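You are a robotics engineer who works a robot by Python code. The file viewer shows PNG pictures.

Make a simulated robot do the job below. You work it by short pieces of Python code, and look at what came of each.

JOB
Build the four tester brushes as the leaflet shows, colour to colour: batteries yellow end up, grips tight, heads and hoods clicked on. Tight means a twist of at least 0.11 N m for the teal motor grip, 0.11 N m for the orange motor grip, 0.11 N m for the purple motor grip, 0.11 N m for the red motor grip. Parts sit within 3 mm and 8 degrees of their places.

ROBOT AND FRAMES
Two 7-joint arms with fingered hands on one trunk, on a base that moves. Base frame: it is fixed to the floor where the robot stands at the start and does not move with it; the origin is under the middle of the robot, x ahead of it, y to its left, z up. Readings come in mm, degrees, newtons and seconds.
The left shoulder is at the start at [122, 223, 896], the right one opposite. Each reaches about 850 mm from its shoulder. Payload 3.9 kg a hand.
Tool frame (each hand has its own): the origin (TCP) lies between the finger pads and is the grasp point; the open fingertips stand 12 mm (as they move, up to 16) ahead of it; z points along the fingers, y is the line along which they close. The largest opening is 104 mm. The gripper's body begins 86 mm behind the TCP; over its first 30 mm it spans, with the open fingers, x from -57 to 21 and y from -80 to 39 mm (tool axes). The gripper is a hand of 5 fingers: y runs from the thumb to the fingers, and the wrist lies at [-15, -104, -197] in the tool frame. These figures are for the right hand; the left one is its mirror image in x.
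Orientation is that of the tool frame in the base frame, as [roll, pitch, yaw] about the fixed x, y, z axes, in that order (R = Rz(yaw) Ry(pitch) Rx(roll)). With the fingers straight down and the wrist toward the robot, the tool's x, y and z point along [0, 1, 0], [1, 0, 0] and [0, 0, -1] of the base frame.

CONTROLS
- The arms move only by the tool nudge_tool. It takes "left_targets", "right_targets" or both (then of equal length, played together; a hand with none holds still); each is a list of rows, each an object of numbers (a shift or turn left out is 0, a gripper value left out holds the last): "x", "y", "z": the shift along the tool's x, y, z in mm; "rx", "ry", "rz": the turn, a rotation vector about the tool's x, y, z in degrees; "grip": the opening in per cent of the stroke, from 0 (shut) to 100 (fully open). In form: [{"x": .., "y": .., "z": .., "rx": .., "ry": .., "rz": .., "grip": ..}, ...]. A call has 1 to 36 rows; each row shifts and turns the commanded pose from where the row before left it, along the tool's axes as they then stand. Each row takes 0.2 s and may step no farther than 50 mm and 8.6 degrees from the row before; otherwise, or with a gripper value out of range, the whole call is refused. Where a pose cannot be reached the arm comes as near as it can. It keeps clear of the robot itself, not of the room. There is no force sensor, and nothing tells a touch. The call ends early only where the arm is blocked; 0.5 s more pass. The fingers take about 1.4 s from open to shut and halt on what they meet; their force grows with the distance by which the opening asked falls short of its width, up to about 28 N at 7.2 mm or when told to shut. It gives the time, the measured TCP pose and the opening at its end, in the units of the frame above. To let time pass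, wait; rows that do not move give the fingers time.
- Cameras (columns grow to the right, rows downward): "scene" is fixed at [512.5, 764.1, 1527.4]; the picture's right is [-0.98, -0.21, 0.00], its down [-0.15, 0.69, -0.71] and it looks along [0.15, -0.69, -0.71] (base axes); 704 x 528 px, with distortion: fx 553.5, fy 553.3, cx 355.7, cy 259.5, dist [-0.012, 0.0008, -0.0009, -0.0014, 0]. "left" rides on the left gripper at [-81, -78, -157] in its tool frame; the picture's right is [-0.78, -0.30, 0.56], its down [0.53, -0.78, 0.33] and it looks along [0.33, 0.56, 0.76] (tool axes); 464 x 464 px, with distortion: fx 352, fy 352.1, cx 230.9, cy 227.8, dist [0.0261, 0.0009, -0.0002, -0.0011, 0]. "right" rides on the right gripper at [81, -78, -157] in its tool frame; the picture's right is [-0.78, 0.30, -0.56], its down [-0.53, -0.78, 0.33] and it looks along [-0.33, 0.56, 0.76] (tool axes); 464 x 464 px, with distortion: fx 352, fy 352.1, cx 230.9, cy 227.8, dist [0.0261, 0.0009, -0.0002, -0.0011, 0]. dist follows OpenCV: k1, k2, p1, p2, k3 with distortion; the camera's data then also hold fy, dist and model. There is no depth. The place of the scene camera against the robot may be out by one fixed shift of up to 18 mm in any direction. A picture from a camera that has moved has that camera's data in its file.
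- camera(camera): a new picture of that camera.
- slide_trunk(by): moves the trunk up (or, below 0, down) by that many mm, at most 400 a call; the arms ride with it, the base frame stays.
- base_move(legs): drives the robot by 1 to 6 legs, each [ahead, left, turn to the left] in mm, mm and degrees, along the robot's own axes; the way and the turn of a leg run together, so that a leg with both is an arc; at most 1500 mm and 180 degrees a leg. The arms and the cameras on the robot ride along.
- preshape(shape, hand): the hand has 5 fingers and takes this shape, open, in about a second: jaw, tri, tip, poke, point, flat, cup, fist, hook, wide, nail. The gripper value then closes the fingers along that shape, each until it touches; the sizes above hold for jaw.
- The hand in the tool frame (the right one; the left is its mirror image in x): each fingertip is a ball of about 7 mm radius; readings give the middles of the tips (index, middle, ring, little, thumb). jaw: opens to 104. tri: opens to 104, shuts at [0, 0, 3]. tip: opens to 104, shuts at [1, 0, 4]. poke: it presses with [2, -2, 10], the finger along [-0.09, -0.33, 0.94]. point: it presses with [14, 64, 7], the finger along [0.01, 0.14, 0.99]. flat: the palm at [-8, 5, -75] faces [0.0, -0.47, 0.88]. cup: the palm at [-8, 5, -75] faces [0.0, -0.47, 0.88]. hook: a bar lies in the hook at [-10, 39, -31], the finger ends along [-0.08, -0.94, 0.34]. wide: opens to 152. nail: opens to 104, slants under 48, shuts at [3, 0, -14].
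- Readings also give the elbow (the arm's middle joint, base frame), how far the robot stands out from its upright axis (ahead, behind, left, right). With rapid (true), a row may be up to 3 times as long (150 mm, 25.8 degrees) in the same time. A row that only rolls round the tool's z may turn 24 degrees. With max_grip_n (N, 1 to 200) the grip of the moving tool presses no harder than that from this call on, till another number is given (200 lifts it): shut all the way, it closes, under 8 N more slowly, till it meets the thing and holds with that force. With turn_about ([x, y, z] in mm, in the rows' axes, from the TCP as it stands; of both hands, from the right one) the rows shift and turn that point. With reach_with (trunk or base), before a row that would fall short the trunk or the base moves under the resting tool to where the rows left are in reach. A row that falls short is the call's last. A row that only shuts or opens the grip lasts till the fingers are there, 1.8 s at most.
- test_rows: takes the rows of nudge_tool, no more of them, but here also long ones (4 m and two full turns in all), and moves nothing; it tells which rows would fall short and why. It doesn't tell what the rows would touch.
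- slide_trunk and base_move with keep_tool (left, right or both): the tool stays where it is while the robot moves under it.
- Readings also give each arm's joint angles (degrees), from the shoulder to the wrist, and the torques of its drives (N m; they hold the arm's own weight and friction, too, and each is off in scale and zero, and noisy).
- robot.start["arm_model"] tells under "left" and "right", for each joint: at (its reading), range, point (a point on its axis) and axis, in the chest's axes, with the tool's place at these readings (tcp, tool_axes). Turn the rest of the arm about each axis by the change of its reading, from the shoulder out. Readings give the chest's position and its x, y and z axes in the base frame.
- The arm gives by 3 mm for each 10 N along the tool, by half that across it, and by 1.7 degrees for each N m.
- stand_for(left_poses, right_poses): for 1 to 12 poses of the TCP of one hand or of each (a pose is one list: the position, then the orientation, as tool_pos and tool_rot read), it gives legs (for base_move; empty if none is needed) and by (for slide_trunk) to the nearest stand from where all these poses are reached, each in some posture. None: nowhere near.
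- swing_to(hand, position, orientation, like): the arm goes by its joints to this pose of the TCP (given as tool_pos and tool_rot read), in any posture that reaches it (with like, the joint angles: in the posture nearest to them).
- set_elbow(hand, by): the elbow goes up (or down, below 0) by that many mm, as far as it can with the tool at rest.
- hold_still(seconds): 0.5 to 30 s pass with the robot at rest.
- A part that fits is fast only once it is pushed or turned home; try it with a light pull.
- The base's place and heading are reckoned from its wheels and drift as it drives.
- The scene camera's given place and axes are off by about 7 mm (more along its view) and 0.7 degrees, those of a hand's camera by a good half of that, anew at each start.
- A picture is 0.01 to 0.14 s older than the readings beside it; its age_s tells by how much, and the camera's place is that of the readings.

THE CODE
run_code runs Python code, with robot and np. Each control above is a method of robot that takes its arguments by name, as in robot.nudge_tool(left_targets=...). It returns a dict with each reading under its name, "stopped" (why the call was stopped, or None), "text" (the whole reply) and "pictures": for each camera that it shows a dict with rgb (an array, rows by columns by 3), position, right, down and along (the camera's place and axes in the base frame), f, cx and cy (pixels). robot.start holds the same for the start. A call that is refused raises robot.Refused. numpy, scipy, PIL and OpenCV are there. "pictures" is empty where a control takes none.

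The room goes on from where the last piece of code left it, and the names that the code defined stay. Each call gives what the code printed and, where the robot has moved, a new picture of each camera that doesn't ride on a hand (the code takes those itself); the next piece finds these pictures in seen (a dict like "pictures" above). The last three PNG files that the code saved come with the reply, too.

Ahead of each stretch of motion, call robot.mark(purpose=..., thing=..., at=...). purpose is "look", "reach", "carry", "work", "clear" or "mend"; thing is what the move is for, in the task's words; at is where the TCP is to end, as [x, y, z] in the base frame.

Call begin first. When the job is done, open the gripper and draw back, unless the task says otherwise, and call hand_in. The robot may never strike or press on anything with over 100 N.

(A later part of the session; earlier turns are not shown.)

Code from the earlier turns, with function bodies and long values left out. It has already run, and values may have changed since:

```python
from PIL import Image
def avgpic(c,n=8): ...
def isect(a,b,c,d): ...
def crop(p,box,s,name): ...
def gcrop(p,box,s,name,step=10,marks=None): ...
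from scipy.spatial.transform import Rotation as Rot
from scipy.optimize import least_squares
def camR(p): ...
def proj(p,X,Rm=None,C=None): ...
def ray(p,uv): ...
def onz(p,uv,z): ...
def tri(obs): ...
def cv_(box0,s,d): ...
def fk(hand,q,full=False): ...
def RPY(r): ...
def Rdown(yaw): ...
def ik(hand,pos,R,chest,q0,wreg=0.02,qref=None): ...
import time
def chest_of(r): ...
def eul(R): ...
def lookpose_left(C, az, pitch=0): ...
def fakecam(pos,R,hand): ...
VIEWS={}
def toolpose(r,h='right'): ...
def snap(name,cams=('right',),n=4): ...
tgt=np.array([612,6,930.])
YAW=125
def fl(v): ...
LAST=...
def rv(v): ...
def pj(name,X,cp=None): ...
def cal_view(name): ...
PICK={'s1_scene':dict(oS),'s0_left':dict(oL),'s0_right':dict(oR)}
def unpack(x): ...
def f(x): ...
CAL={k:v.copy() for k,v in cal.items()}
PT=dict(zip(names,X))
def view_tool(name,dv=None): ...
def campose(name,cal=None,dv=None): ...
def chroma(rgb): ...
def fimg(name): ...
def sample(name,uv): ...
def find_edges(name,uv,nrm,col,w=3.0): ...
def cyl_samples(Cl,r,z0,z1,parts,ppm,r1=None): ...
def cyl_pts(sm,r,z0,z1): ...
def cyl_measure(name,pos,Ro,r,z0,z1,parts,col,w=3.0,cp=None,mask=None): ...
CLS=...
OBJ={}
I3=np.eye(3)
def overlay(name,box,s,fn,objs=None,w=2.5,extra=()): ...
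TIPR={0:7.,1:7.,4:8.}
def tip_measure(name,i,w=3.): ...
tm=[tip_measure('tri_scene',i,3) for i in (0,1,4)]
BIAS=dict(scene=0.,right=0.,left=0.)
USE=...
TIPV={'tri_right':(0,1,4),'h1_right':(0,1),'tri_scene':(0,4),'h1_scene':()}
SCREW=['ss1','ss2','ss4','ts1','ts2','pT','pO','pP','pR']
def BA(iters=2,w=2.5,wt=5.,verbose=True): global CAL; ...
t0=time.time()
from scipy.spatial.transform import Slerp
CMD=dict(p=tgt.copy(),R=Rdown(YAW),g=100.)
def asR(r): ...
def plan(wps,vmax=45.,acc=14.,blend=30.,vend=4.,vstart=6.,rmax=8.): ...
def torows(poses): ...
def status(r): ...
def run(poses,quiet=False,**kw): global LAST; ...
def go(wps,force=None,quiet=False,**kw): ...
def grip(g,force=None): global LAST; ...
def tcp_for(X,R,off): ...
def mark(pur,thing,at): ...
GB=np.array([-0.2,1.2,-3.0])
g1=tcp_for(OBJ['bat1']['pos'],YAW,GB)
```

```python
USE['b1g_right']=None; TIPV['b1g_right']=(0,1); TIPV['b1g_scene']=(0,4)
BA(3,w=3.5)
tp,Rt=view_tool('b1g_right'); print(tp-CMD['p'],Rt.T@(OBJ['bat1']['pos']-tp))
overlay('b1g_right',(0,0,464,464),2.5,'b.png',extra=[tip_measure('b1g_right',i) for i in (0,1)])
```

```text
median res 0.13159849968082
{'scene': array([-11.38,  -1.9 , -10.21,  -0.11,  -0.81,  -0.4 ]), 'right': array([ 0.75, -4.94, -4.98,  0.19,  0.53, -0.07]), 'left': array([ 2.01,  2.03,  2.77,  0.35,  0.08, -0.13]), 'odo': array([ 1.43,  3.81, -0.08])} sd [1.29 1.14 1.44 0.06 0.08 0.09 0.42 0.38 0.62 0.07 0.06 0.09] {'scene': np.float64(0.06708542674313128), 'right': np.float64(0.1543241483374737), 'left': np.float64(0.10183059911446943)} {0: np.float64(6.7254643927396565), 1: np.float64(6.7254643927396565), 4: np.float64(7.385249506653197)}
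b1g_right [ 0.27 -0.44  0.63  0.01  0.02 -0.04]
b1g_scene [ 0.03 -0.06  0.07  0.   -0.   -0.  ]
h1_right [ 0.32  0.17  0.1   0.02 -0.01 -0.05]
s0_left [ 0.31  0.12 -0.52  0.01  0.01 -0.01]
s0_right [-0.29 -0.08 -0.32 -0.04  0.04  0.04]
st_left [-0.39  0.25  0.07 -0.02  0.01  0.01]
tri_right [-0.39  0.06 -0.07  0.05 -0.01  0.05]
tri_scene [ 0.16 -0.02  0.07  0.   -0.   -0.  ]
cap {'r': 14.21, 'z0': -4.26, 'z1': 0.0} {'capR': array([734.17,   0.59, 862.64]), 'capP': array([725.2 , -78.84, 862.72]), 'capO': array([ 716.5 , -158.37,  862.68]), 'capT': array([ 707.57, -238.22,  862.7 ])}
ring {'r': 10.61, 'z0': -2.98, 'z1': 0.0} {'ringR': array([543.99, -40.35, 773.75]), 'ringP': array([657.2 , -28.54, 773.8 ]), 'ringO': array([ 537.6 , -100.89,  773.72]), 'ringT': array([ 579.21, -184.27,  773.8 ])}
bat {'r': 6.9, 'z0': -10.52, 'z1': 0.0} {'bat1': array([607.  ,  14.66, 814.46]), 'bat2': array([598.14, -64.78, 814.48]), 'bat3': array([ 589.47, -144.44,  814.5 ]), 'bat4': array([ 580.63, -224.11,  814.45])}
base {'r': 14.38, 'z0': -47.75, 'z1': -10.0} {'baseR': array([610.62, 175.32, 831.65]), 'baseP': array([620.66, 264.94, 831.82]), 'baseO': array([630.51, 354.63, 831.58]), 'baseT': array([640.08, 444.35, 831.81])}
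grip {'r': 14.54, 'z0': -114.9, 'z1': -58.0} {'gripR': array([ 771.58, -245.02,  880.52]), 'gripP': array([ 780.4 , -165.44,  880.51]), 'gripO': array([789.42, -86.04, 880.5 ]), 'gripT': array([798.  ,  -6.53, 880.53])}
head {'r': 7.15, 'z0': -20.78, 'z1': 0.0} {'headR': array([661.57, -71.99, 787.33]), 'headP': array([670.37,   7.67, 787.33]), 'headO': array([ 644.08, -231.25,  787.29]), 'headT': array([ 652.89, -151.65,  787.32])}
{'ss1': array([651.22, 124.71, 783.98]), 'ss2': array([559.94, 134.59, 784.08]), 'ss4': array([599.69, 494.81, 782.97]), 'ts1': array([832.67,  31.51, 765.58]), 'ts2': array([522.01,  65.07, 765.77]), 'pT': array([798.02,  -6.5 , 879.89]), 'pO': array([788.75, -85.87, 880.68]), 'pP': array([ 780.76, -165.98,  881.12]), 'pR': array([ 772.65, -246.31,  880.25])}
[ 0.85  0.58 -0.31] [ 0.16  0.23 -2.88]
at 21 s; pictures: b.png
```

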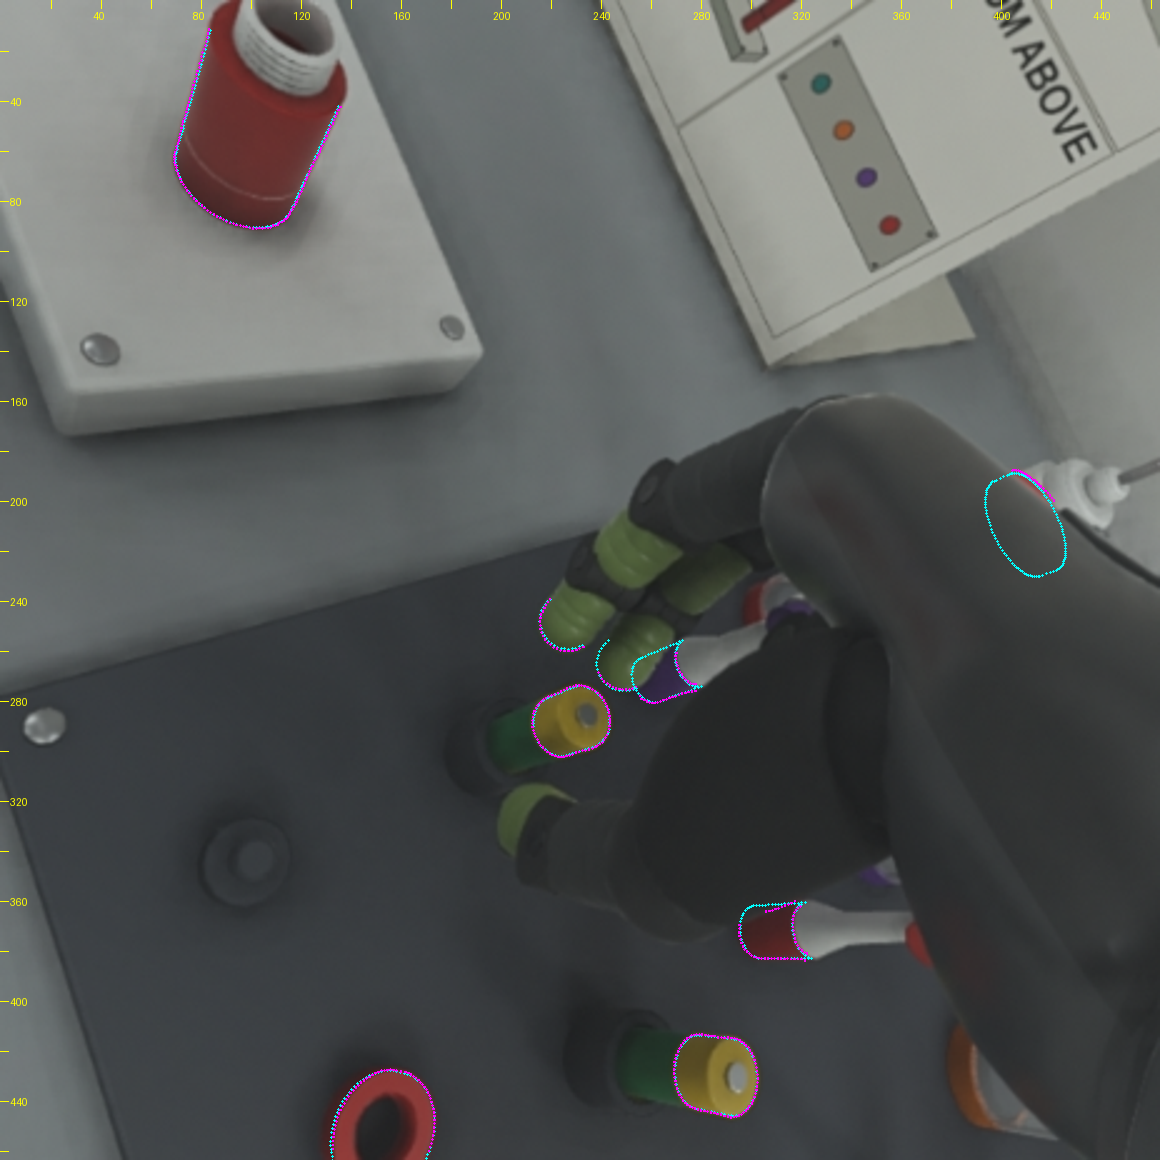

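```python
mark('reach','battery',CMD['p'])
grip(0,force=10)
snap('b1c',('right',))
overlay('b1c_right',(150,200,310,360),6,'b.png',objs=['bat1'])
```

```text
t 23.0 pos [606.7  15.  812.2] err [0.64 1.18 0.31] rot err [-0.08 -0.06  0.1 ] open 6.1 stopped None
 tips [[9.2, 10.3, 4.4], [-8.1, 9.9, 4.0], [-24.1, -6.8, -60.3], [-35.8, -8.0, -65.3], [0.2, -9.5, 2.7]]
at 23 s; pictures: scene, b.png
```

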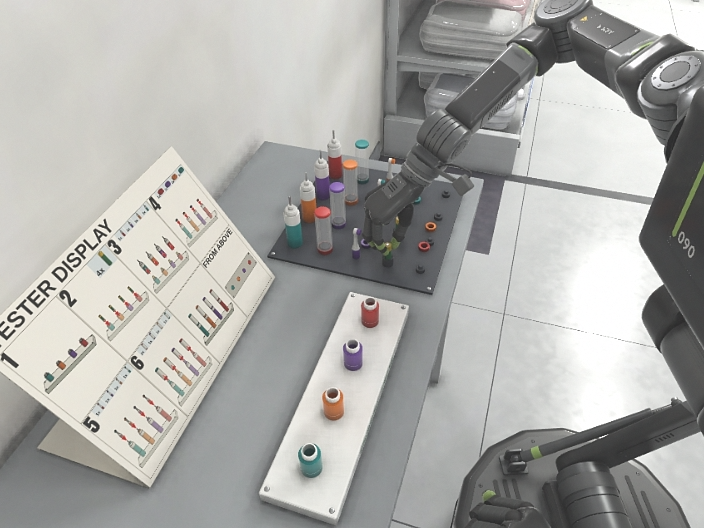

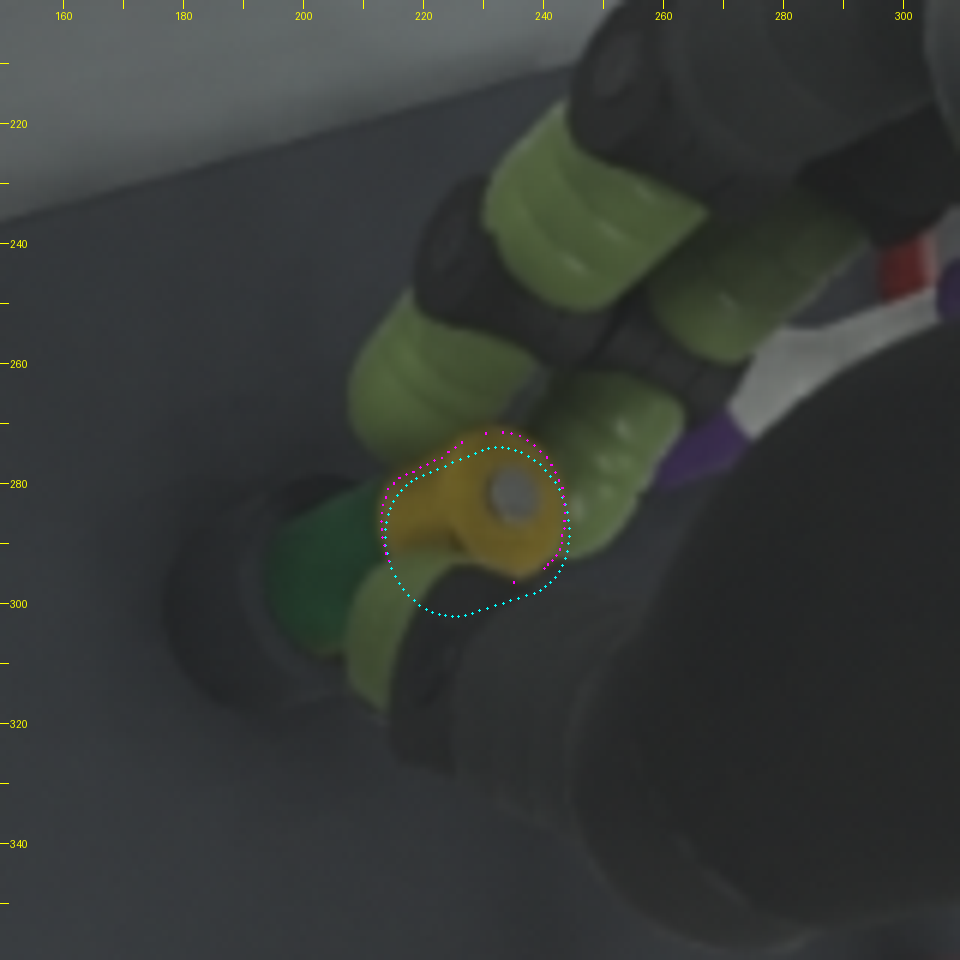

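```python
NECK=833.5
def basexy(c): return OBJ['base'+c]['pos'][:2].copy()
GB=np.array([0.3,2.0,-3.0])
h=tcp_for([*basexy('R'),NECK+49+8],YAW,GB); print(h)
mark('carry','battery',h)
p0=CMD['p'].copy()
go([([p0[0],p0[1],915],),([h[0],h[1],915],),(h,)],blend=[55,25],vmax=35,acc=10)
print(LAST['right_fingertips'])
snap('b1h',('right','left','scene'))
overlay('b1h_right',(110,210,290,390),5.5,'b.png',objs=['baseR'])
overlay('b1h_left',(320,70,440,190),8,'c.png',objs=['baseR'])
overlay('b1h_scene',(330,240,420,335),10,'a.png',objs=['baseR'])
```

```text
[609.15 173.93 887.5 ]
t 26.4 pos [610.5 172.9 888.2] err [ 1.35 -1.03  0.7 ] rot err [-0.08 -0.06  0.1 ] open 5.4 stopped None
[[7.9, 10.2, 4.0], [-8.2, 10.1, 4.2], [-26.8, -3.7, -64.8], [-37.6, -5.7, -71.1], [-1.4, -10.3, 2.6]]
at 26 s; pictures: scene, b.png, c.png, a.png
```

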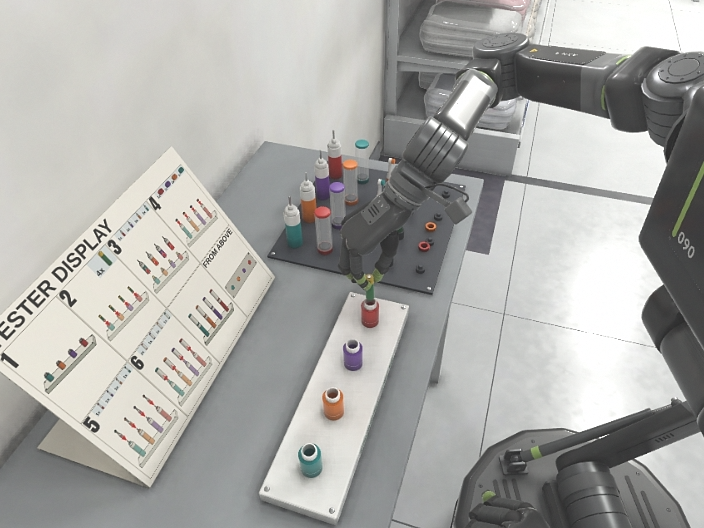

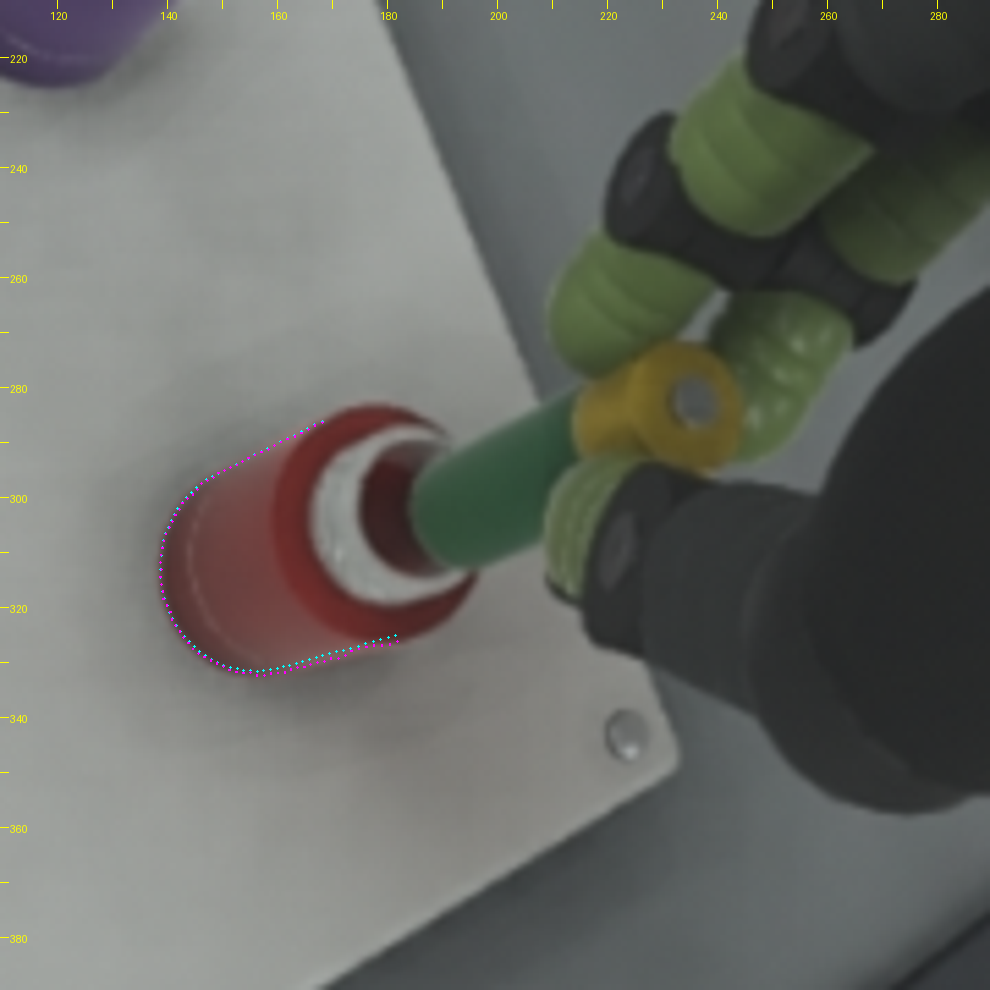

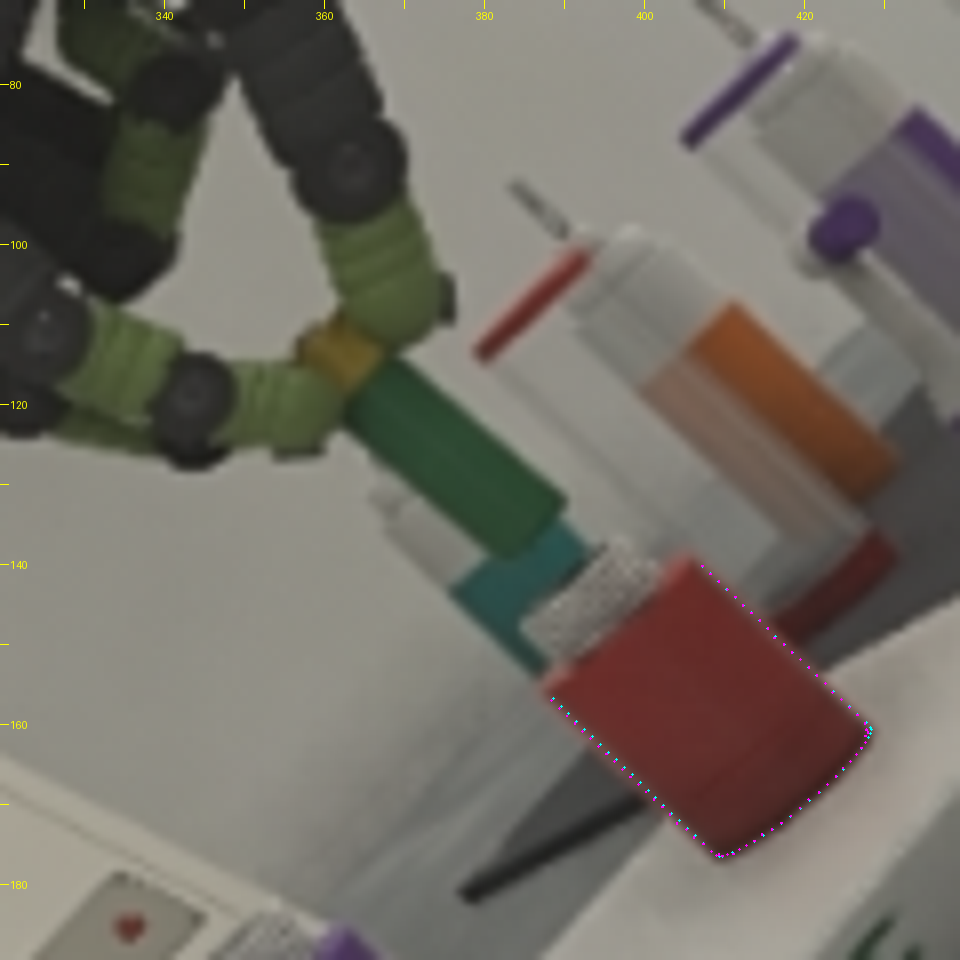

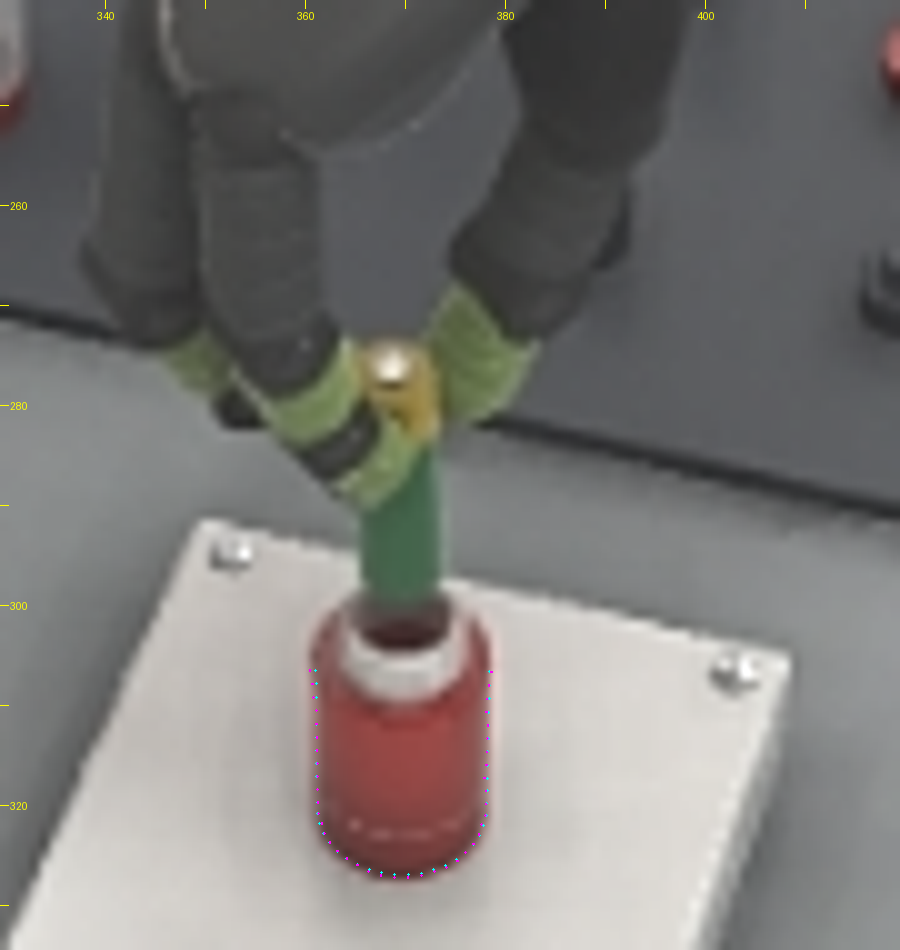

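```python
def refine_view(v,objs,w=3.,prior=(.5,.06)):
    c_=v.split('_')[-1]
    if c_=='scene': return
    dv=np.zeros(6); VIEWS[v]['dv']=dv
    for it in range(3):
        cp=campose(v); Xs=[];E=[];N=[];W=[]
        for k in objs:
            o=OBJ[k]; c=CLS[o['cls']]; m=cyl_measure(v,o['pos'],I3,c['r'],c['z0'],c['z1'],c['parts'],o['col'],w if it==0 else 2.,cp)
            if m is None or m['frac']<.3 or len(m['e'])<8: continue
            Xs.append(o['pos']+cyl_pts(m['sm'],c['r'],c['z0'],c['z1']));E.append(m['e']);N.append(m['n']);W.append(np.full(len(m['e']),np.sqrt(min(1,14/len(m['e'])))/.3))
        if not Xs: return
        Xs,E,N,W=map(np.concatenate,(Xs,E,N,W))
        rf=lambda d:np.sum((E-pj(v,Xs,campose(v,None,d)))*N,1)-BIAS[c_]
        for sc in (1.5,.5):
            wt=W/np.sqrt(1+(rf(dv)/sc)**2)
            dv=least_squares(lambda d:np.r_[rf(d)*wt,d/np.array([prior[0]]*3+[prior[1]]*3)],dv,max_nfev=3).x
        VIEWS[v]['dv']=dv
def fit_part(views,segs,pos0,tilt0=(0,0),psd=(3,3,3),tsd=4.,ws=(4.,2.5,2.,1.5)):
    """segs: (r,z0,z1,parts,col[,cams]) in the part frame (z up). Returns pos,tilt(rotvec x,y),measurements"""
    x0=np.r_[pos0,tilt0].astype(float); x=x0.copy(); cps={v:campose(v) for v in views}
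    for w in ws:
        Ro=rv([x[3],x[4],0]); M=[]
        for v in views:
            for sg in segs:
                if len(sg)>5 and v.split('_')[-1] not in sg[5]: continue
                m=cyl_measure(v,x[:3],Ro,*sg[:5],w=w*(1 if v.endswith('right') else .7) if w>2 else w,cp=cps[v])
                if m is not None and len(m['e'])>=3: m['X']=cyl_pts(m['sm'],*sg[:3]); m['v']=v; M.append(m)
        if not M: print('no edges'); return x[:3],x[3:],[]
        W=np.concatenate([np.full(len(m['e']),np.sqrt(min(1,14/len(m['e'])))/.3) for m in M])
        def rf(x):
            Ro=rv([x[3],x[4],0]); return np.concatenate([np.sum((m['e']-pj(m['v'],x[:3]+m['X']@Ro.T,cps[m['v']]))*m['n'],1)-BIAS[m['v'].split('_')[-1]] for m in M])
        for sc in ((3.,1.5,.8) if w>2 else (.6,.4)):
            wt=W/np.sqrt(1+(rf(x)/sc)**2)**1.5
            s=least_squares(lambda y:np.r_[rf(y)*wt,(y-x0)/np.r_[psd,tsd,tsd]],x,max_nfev=3); x=s.x
    sd=np.sqrt(np.diag(np.linalg.inv(s.jac.T@s.jac)))
    print('fit med',round(float(np.median(abs(rf(x)))),2),'sd',sd,'n',[(m['v'].split('_')[-1][0],len(m['e'])) for m in M])
    return x[:3],x[3:],M
BASES=['baseR','baseP','baseO','baseT']
def show(tag,X,M,fn='b.png',half=dict(right=70,left=45,scene=35),size=620,cams=('right','left','scene'),objs=BASES):
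    ims=[]
    for c in cams:
        v=tag+'_'+c
        if v not in VIEWS: continue
        u=pj(v,X)[0].round().astype(int); hh=half[c]
        ims.append(overlay(v,(u[0]-hh,u[1]-hh,u[0]+hh,u[1]+hh),size/2/hh,None,objs=objs,extra=[m for m in M if m['v']==v]))
    im=Image.new('RGB',(size*len(ims),size))
    for i,a in enumerate(ims): im.paste(a,(i*size,0))
    im.save(fn)
BATSEG=[(6.9,-10.5,0,'tbs','Y'),(6.9,-48.5,-11,'bs','g')]
def held(tag,segs,off,zb,target,statics=BASES,cams=('right','left','scene'),tilt0=(0,0),**kw):
    vs=[tag+'_'+c for c in cams]
    for v in vs: refine_view(v,statics)
    tp,Rt=view_tool(tag+'_right')
    pos,tl,M=fit_part(vs,segs,tp+Rt@np.array(off,float),tilt0,**kw)
    Ro=rv([*tl,0]); bot=pos+Ro@np.array([0,0,zb])
    print('tcp',tp,'cmd err',tp-CMD['p'],'| ref',pos,'in tool',Rt.T@(pos-tp),'tilt',tl,'| bottom',bot,'off target',bot[:2]-target)
    show(tag,(pos+bot)/2 if abs(zb)<60 else bot+[0,0,20],M)
    return dict(pos=pos,tilt=tl,bot=bot,tp=tp,Rt=Rt,M=M)
H=held('b1h',BATSEG,GB,-48.5,basexy('R'))
```

```text
fit med 0.17 sd [0.12 0.08 0.11 0.16 0.19] n [('r', 57), ('r', 27), ('l', 24), ('l', 39), ('s', 19), ('s', 23)]
tcp [610.32 173.81 888.39] cmd err [ 1.17 -0.12  0.89] | ref [612.53 174.75 890.5 ] in tool [-0.5   2.35 -2.11] tilt [-2.19  0.97] | bottom [611.71 172.9  842.04] off target [ 1.09 -2.42]
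at 26 s; pictures: b.png
```

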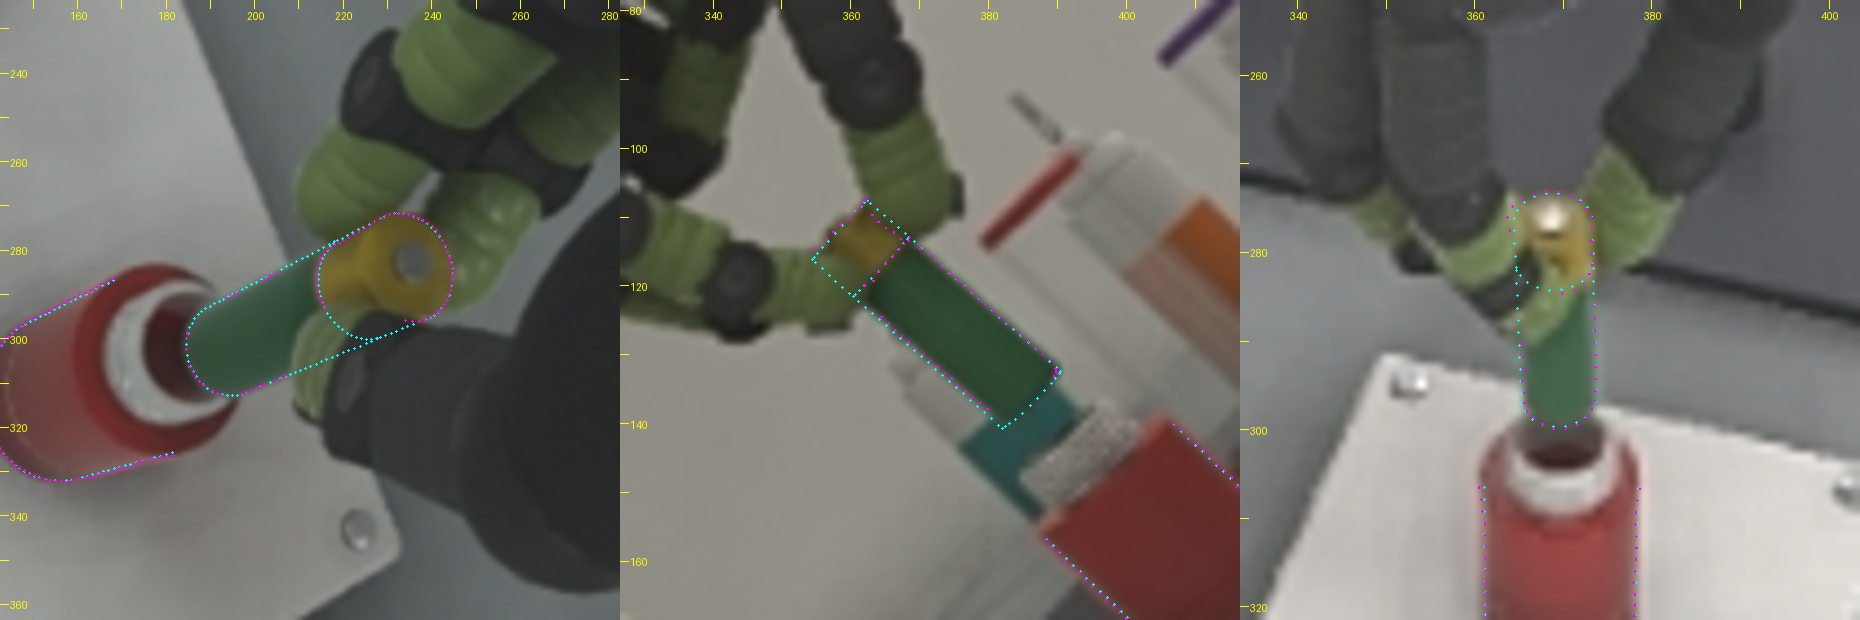

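```python
def aligned(H,target,zbot,untilt=1.0):
    """commanded pose that puts the held part upright with its bottom at target,zbot"""
    Rc=rv([-H['tilt'][0]*untilt,-H['tilt'][1]*untilt,0])
    newtp=np.r_[target,zbot]+Rc@(H['tp']-H['bot'])
    return CMD['p']+(newtp-H['tp']), Rc@CMD['R']
p,R=aligned(H,basexy('R'),NECK+2.5)
mark('carry','battery',p)
go([(p,R)],vmax=5,acc=3,vstart=2,vend=2)
snap('b1i',('right','left','scene'))
H=held('b1i',BATSEG,H['Rt'].T@(H['pos']-H['tp']),-48.5,basexy('R'))
```

```text
t 27.3 pos [608.  174.  882.3] err [ 0.72 -0.59  0.87] rot err [-0.25 -0.24  0.18] open 5.4 stopped None
fit med 0.18 sd [0.12 0.08 0.1  0.16 0.19] n [('r', 57), ('r', 30), ('l', 24), ('l', 40), ('s', 18), ('s', 25)]
tcp [608.49 175.   882.1 ] cmd err [1.2  0.42 0.68] | ref [610.31 175.89 884.63] in tool [-0.28  2.1  -2.46] tilt [-0.69 -0.4 ] | bottom [610.65 175.3  836.14] off target [ 0.03 -0.02]
at 27 s; pictures: scene, b.png
```

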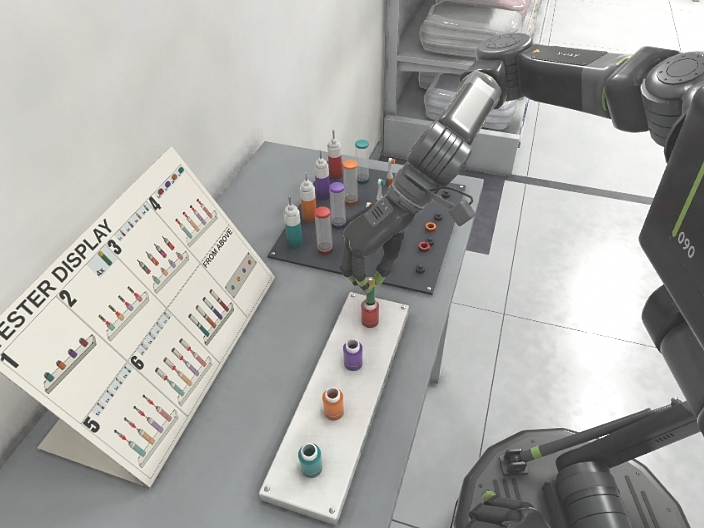

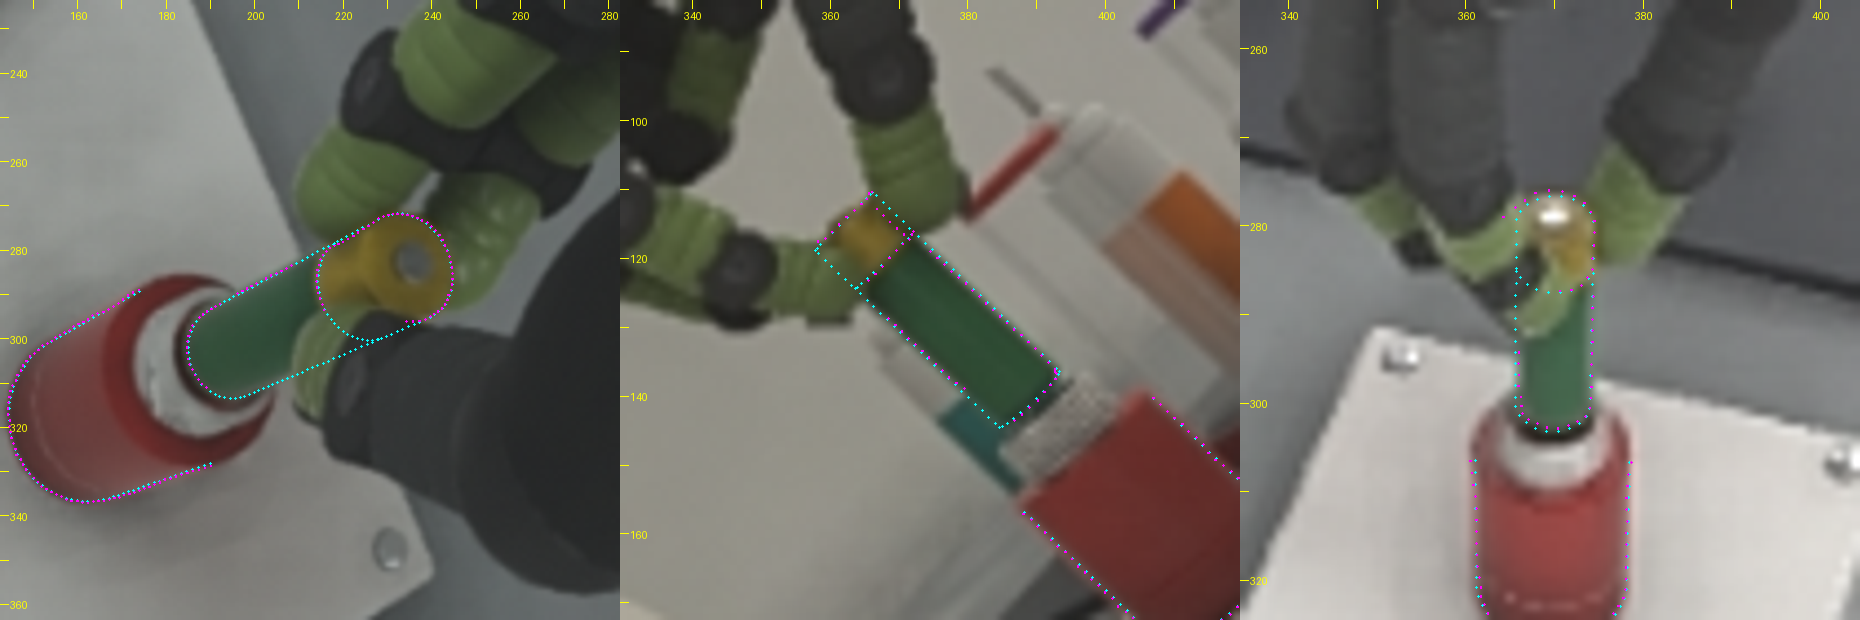

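```python
p=CMD['p']-[0,0,H['pos'][2]-848.5]
mark('carry','battery',p)
go([(p,)],vmax=9,acc=3,vstart=3,vend=2)
snap('b1j',('right','left','scene'))
H=held('b1j',[(6.9,-10.5,0,'tbs','Y')],H['Rt'].T@(H['pos']-H['tp']),-48.5,basexy('R'),tsd=1)
```

```text
t 28.9 pos [608.5 174.9 845.5] err [1.22 0.31 0.21] rot err [-0.16 -0.18 -0.02] open 5.3 stopped None
fit med 0.18 sd [0.15 0.09 0.13 0.8  0.85] n [('r', 57), ('l', 24), ('s', 18)]
tcp [608.41 174.91 845.14] cmd err [ 1.13  0.33 -0.15] | ref [610.73 175.72 847.25] in tool [-0.63  2.44 -2.03] tilt [-0.27 -0.16] | bottom [610.87 175.5  798.75] off target [0.25 0.17]
at 29 s; pictures: scene, b.png
```

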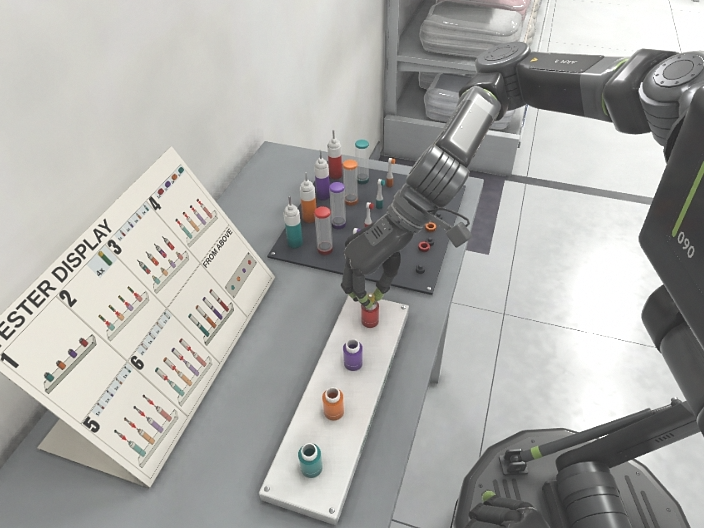

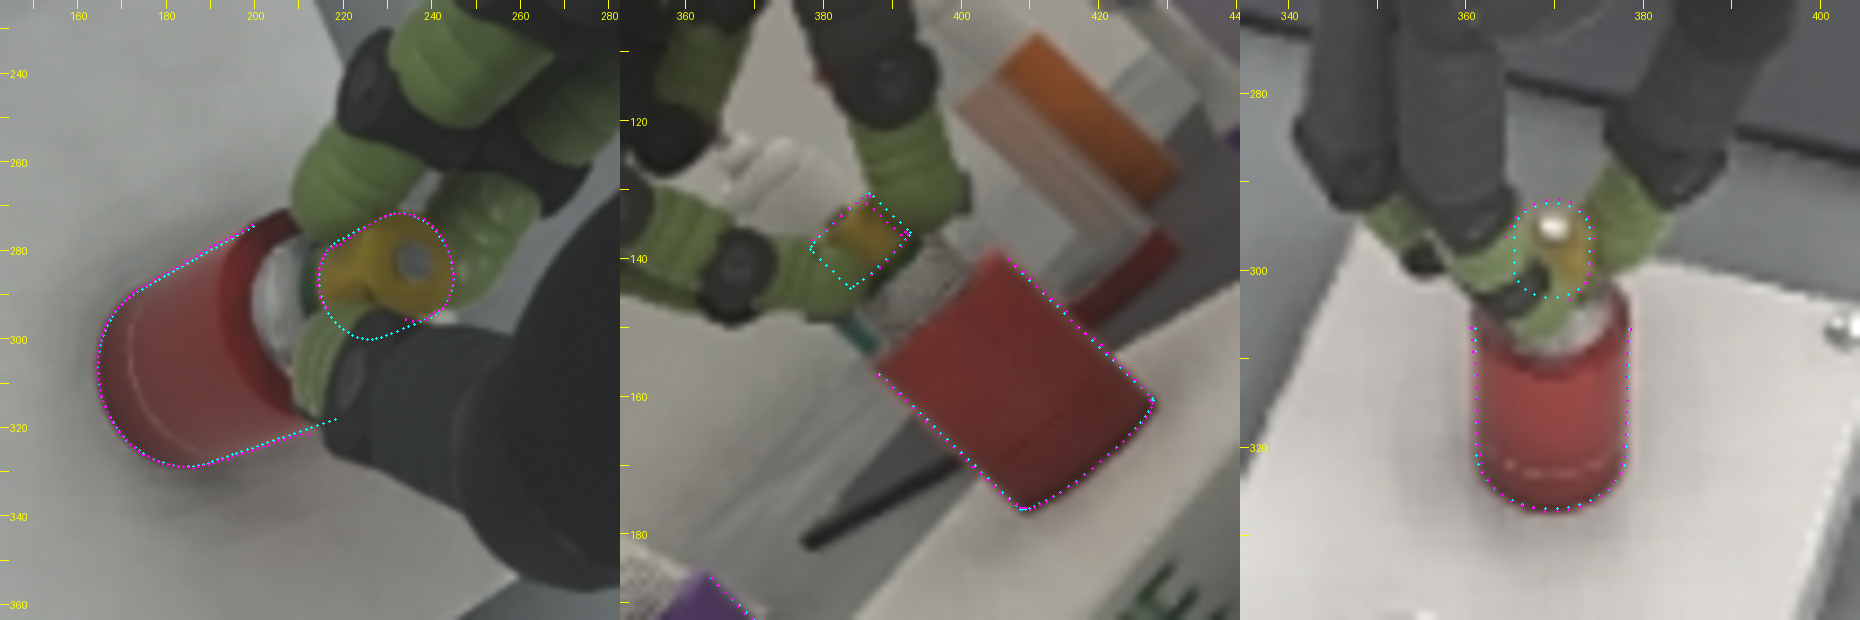

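```python
mark('clear','battery',CMD['p'])
grip(26)
snap('b1k',('right','left','scene'))
H=held('b1k',[(6.9,-10.5,0,'tbs','Y')],[0,2,2],-48.5,basexy('R'),tsd=1)
```

```text
t 30.6 pos [607.  175.8 845.6] err [-0.28  1.21  0.31] rot err [-0.24 -0.24  0.28] open 26.0 stopped None
 tips [[9.1, 20.3, 4.5], [-9.1, 21.5, 4.2], [-24.2, -6.0, -57.2], [-35.5, -8.7, -62.7], [-0.3, -21.6, 2.5]]
fit med 0.16 sd [0.16 0.11 0.15 0.75 0.89] n [('r', 72), ('l', 36), ('s', 26)]
tcp [607.52 175.41 844.8 ] cmd err [ 0.23  0.83 -0.49] | ref [611.52 174.89 844.2 ] in tool [-2.74  2.95  0.67] tilt [ 0.   -0.11] | bottom [611.61 174.9  795.7 ] off target [ 1.   -0.43]
at 31 s; pictures: scene, b.png
```

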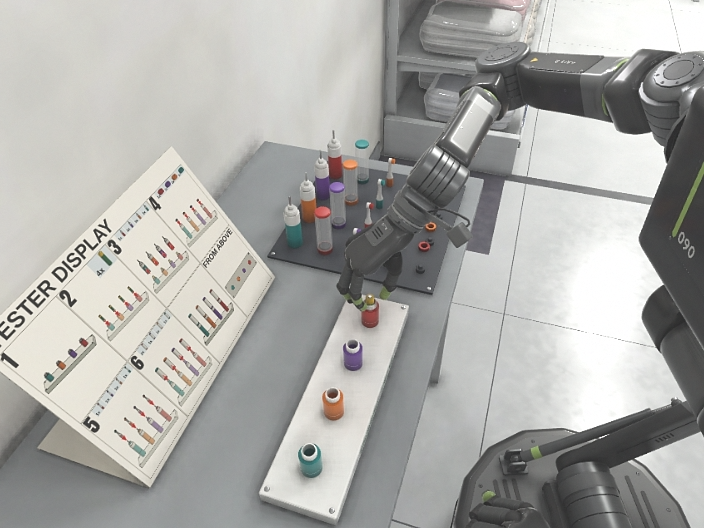

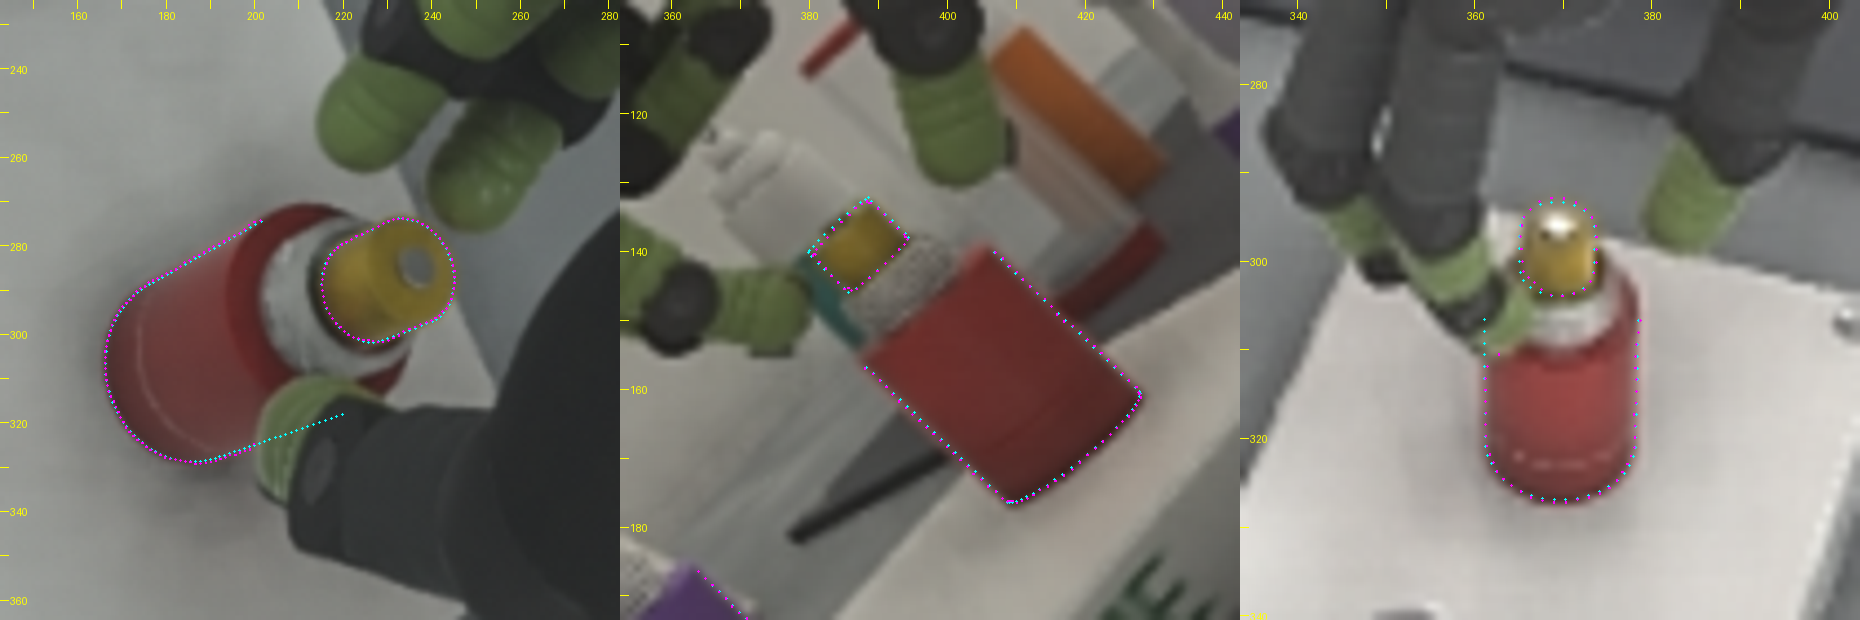

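```python
OBJ.pop('bat1_done',None)
ERR=np.array([0.8,0.5,0.0]); GB=np.array([0.1,2.0,-2.6])
def near_tray(X,skip=()):
    return [k for k,o in OBJ.items() if k not in GONE and k not in skip and np.linalg.norm(o['pos'][:2]-X[:2])<200]
GONE={'bat1'}
def reach_bat(i):
    g=tcp_for(OBJ['bat%d'%i]['pos'],YAW,GB)-ERR; p0=CMD['p'].copy()
    mark('reach','battery',g)
    go([([p0[0],p0[1],890],),([g[0],g[1],890],YAW,26),(g,)],blend=[25,35],vmax=48,acc=12)
    snap('g',('right',)); VIEWS['b%dg_right'%i]=VIEWS['g_right']
    tp,Rt=view_tool('g_right')
    pos,tl,M=fit_part(['g_right'],[(6.9,-10.5,0,'tbs','Y')],OBJ['bat%d'%i]['pos'],psd=(3,3,.3),tsd=.1)
    print('battery in tool',Rt.T@(pos-tp)); overlay('g_right',(130,180,330,380),3,'b.png',objs=[],extra=M)
    return Rt.T@(pos-tp)
reach_bat(2)
```

```text
t 33.8 pos [595.9 -65.4 813.6] err [0.14 1.11 1.72] rot err [-0.02 -0.14  0.2 ] open 26.0 stopped None
fit med 0.1 sd [0.22 0.07 0.29 0.1  0.1 ] n [('r', 74)]
battery in tool [-0.21  2.3  -1.49]
at 34 s; pictures: scene, b.png
```

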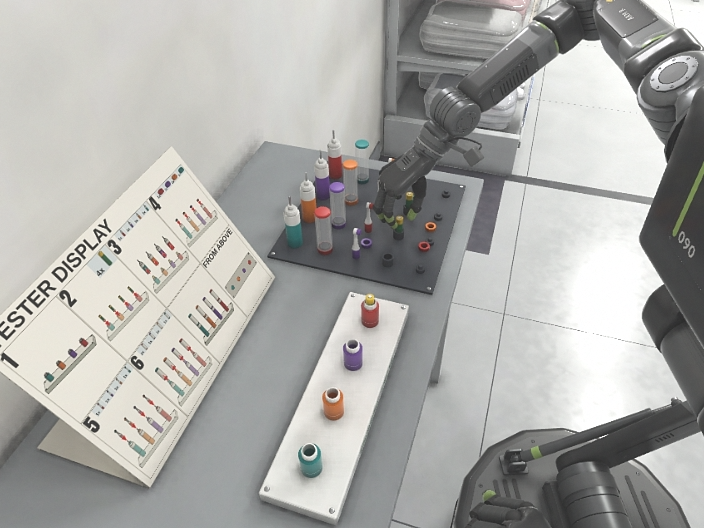

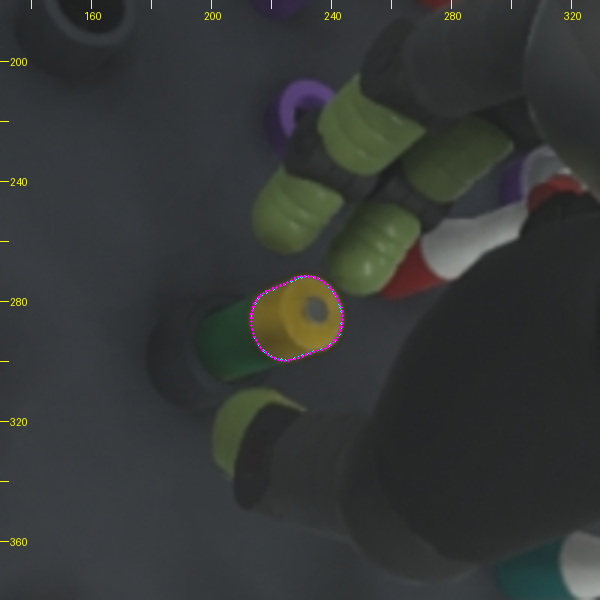

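```python
def carry_bat(c,tag):
    grip(0,force=10)
    h=tcp_for([*basexy(c),NECK+48.5+6],YAW,GB)-ERR
    mark('carry','battery',h); p0=CMD['p'].copy()
    go([([p0[0],p0[1],912],),([h[0],h[1],912],),(h,)],blend=[55,22],vmax=45,acc=11)
    snap(tag,('right','left','scene'))
    return held(tag,BATSEG,GB,-48.5,basexy(c))
H=carry_bat('P','b2h'); GONE.add('bat2')
```

```text
t 35.5 pos [596.  -65.4 813.6] err [0.24 1.11 1.72] rot err [-0.02 -0.14  0.2 ] open 6.6 stopped None
 tips [[9.5, 7.2, 3.8], [-8.6, 12.8, 4.8], [-25.1, -6.8, -61.0], [-35.8, -8.6, -66.9], [0.0, -10.3, 2.8]]
t 39.2 pos [619.5 262.  886.7] err [ 1.22 -1.21  1.3 ] rot err [-0.16 -0.12  0.2 ] open 5.6 stopped None
fit med 0.15 sd [0.14 0.11 0.14 0.17 0.18] n [('r', 37), ('r', 38), ('l', 5), ('l', 48), ('s', 11), ('s', 22)]
tcp [618.1  263.54 885.89] cmd err [-0.18  0.33  0.49] | ref [622.66 262.63 886.91] in tool [-3.37  3.2  -1.02] tilt [1.5  1.15] | bottom [621.68 263.89 838.44] off target [ 1.02 -1.05]
at 39 s; pictures: scene, b.png
```

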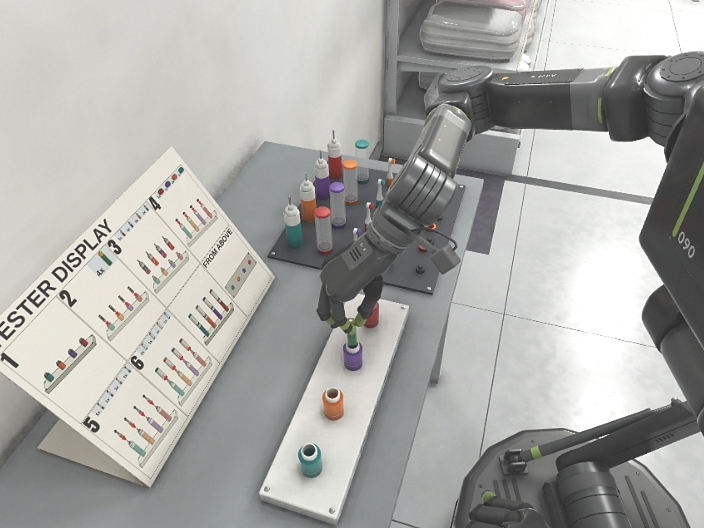

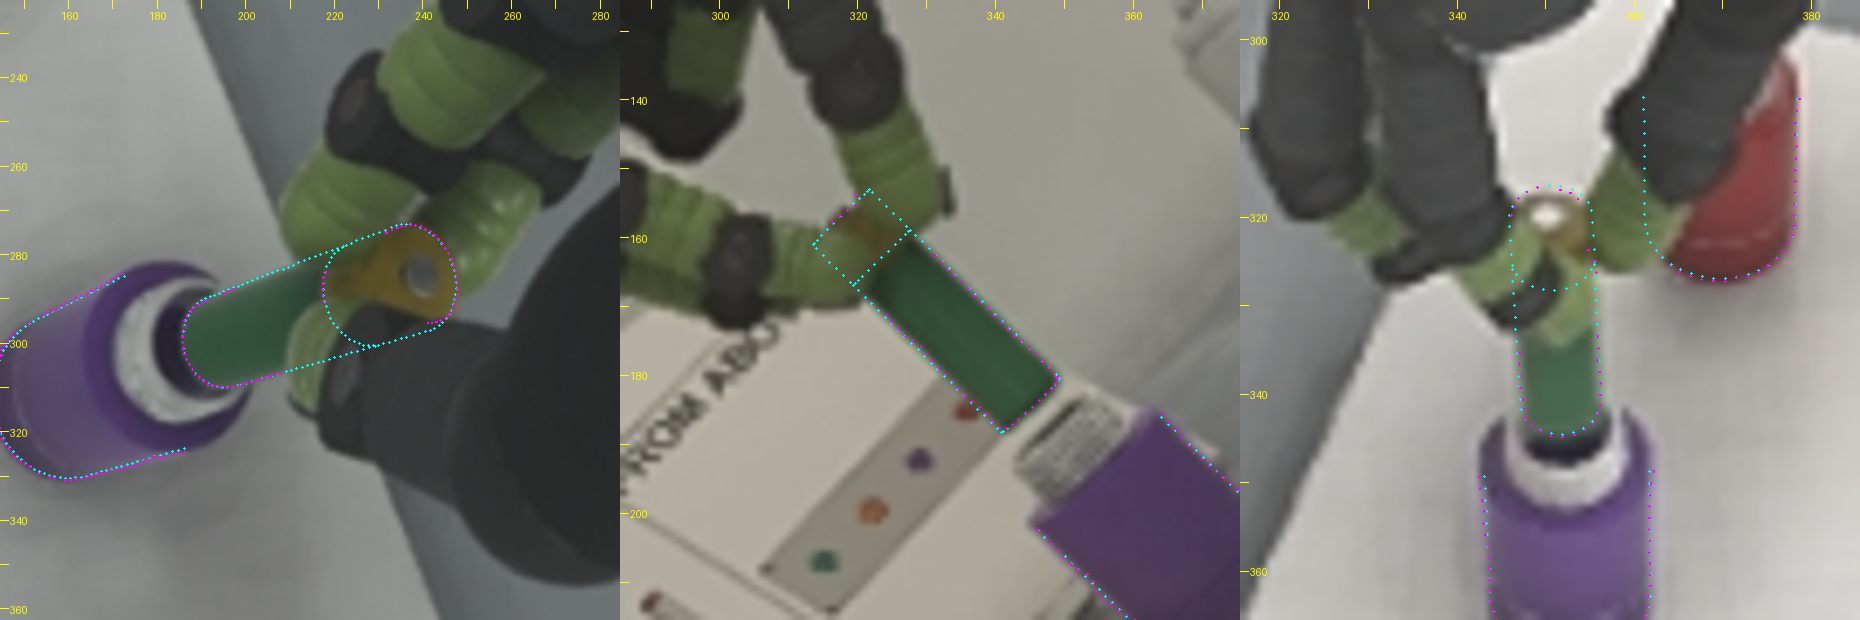

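```python
def insert_bat(H,c,tag):
    p,R=aligned(H,basexy(c),NECK+2.0)
    zrel=NECK+13.2   # TCP height at which the fingertips stay above the rim
    p2=p.copy(); p2[2]=zrel-(H['tp'][2]-CMD['p'][2])
    mark('carry','battery',p2)
    a=plan([(p,R)],vmax=3,acc=3,vstart=2,vend=1.5); keep=dict(CMD); CMD.update(p=p,R=R)
    b=plan([(p2,R)],vmax=9,acc=3,vstart=1.5,vend=2); CMD.update(keep)
    run(a+b)
    snap(tag,('right','left','scene'))
    H2=held(tag,[(6.9,-10.5,0,'tbs','Y')],H['Rt'].T@(H['pos']-H['tp']),-48.5,basexy(c),tsd=1)
    if np.linalg.norm(H2['pos'][:2]-basexy(c))<2 and H2['pos'][2]<851.5:
        mark('clear','battery',CMD['p']); grip(26)
    else: print('NOT RELEASED')
insert_bat(H,'P','b2j')
```

```text
t 41.1 pos [617.1 265.1 847. ] err [ 0.79 -0.39  0.79] rot err [-0.14  0.01  0.2 ] open 6.3 stopped None
fit med 0.16 sd [0.14 0.11 0.12 0.89 0.81] n [('r', 34), ('l', 11), ('s', 16)]
tcp [616.28 265.41 846.44] cmd err [-0.03 -0.08  0.24] | ref [620.9  264.24 847.49] in tool [-3.65  3.1  -0.93] tilt [-0.41 -0.71] | bottom [621.49 263.89 799.  ] off target [ 0.83 -1.05]
t 42.6 pos [617.2 265.  847.4] err [ 0.89 -0.49  1.19] rot err [-0.14  0.01  0.2 ] open 28.6 stopped None
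 tips [[8.1, 20.4, 3.4], [-8.4, 20.0, 3.8], [-25.4, -7.5, -56.9], [-37.3, -8.3, -63.5], [0.6, -20.6, 3.3]]
at 43 s; pictures: scene, b.png
```

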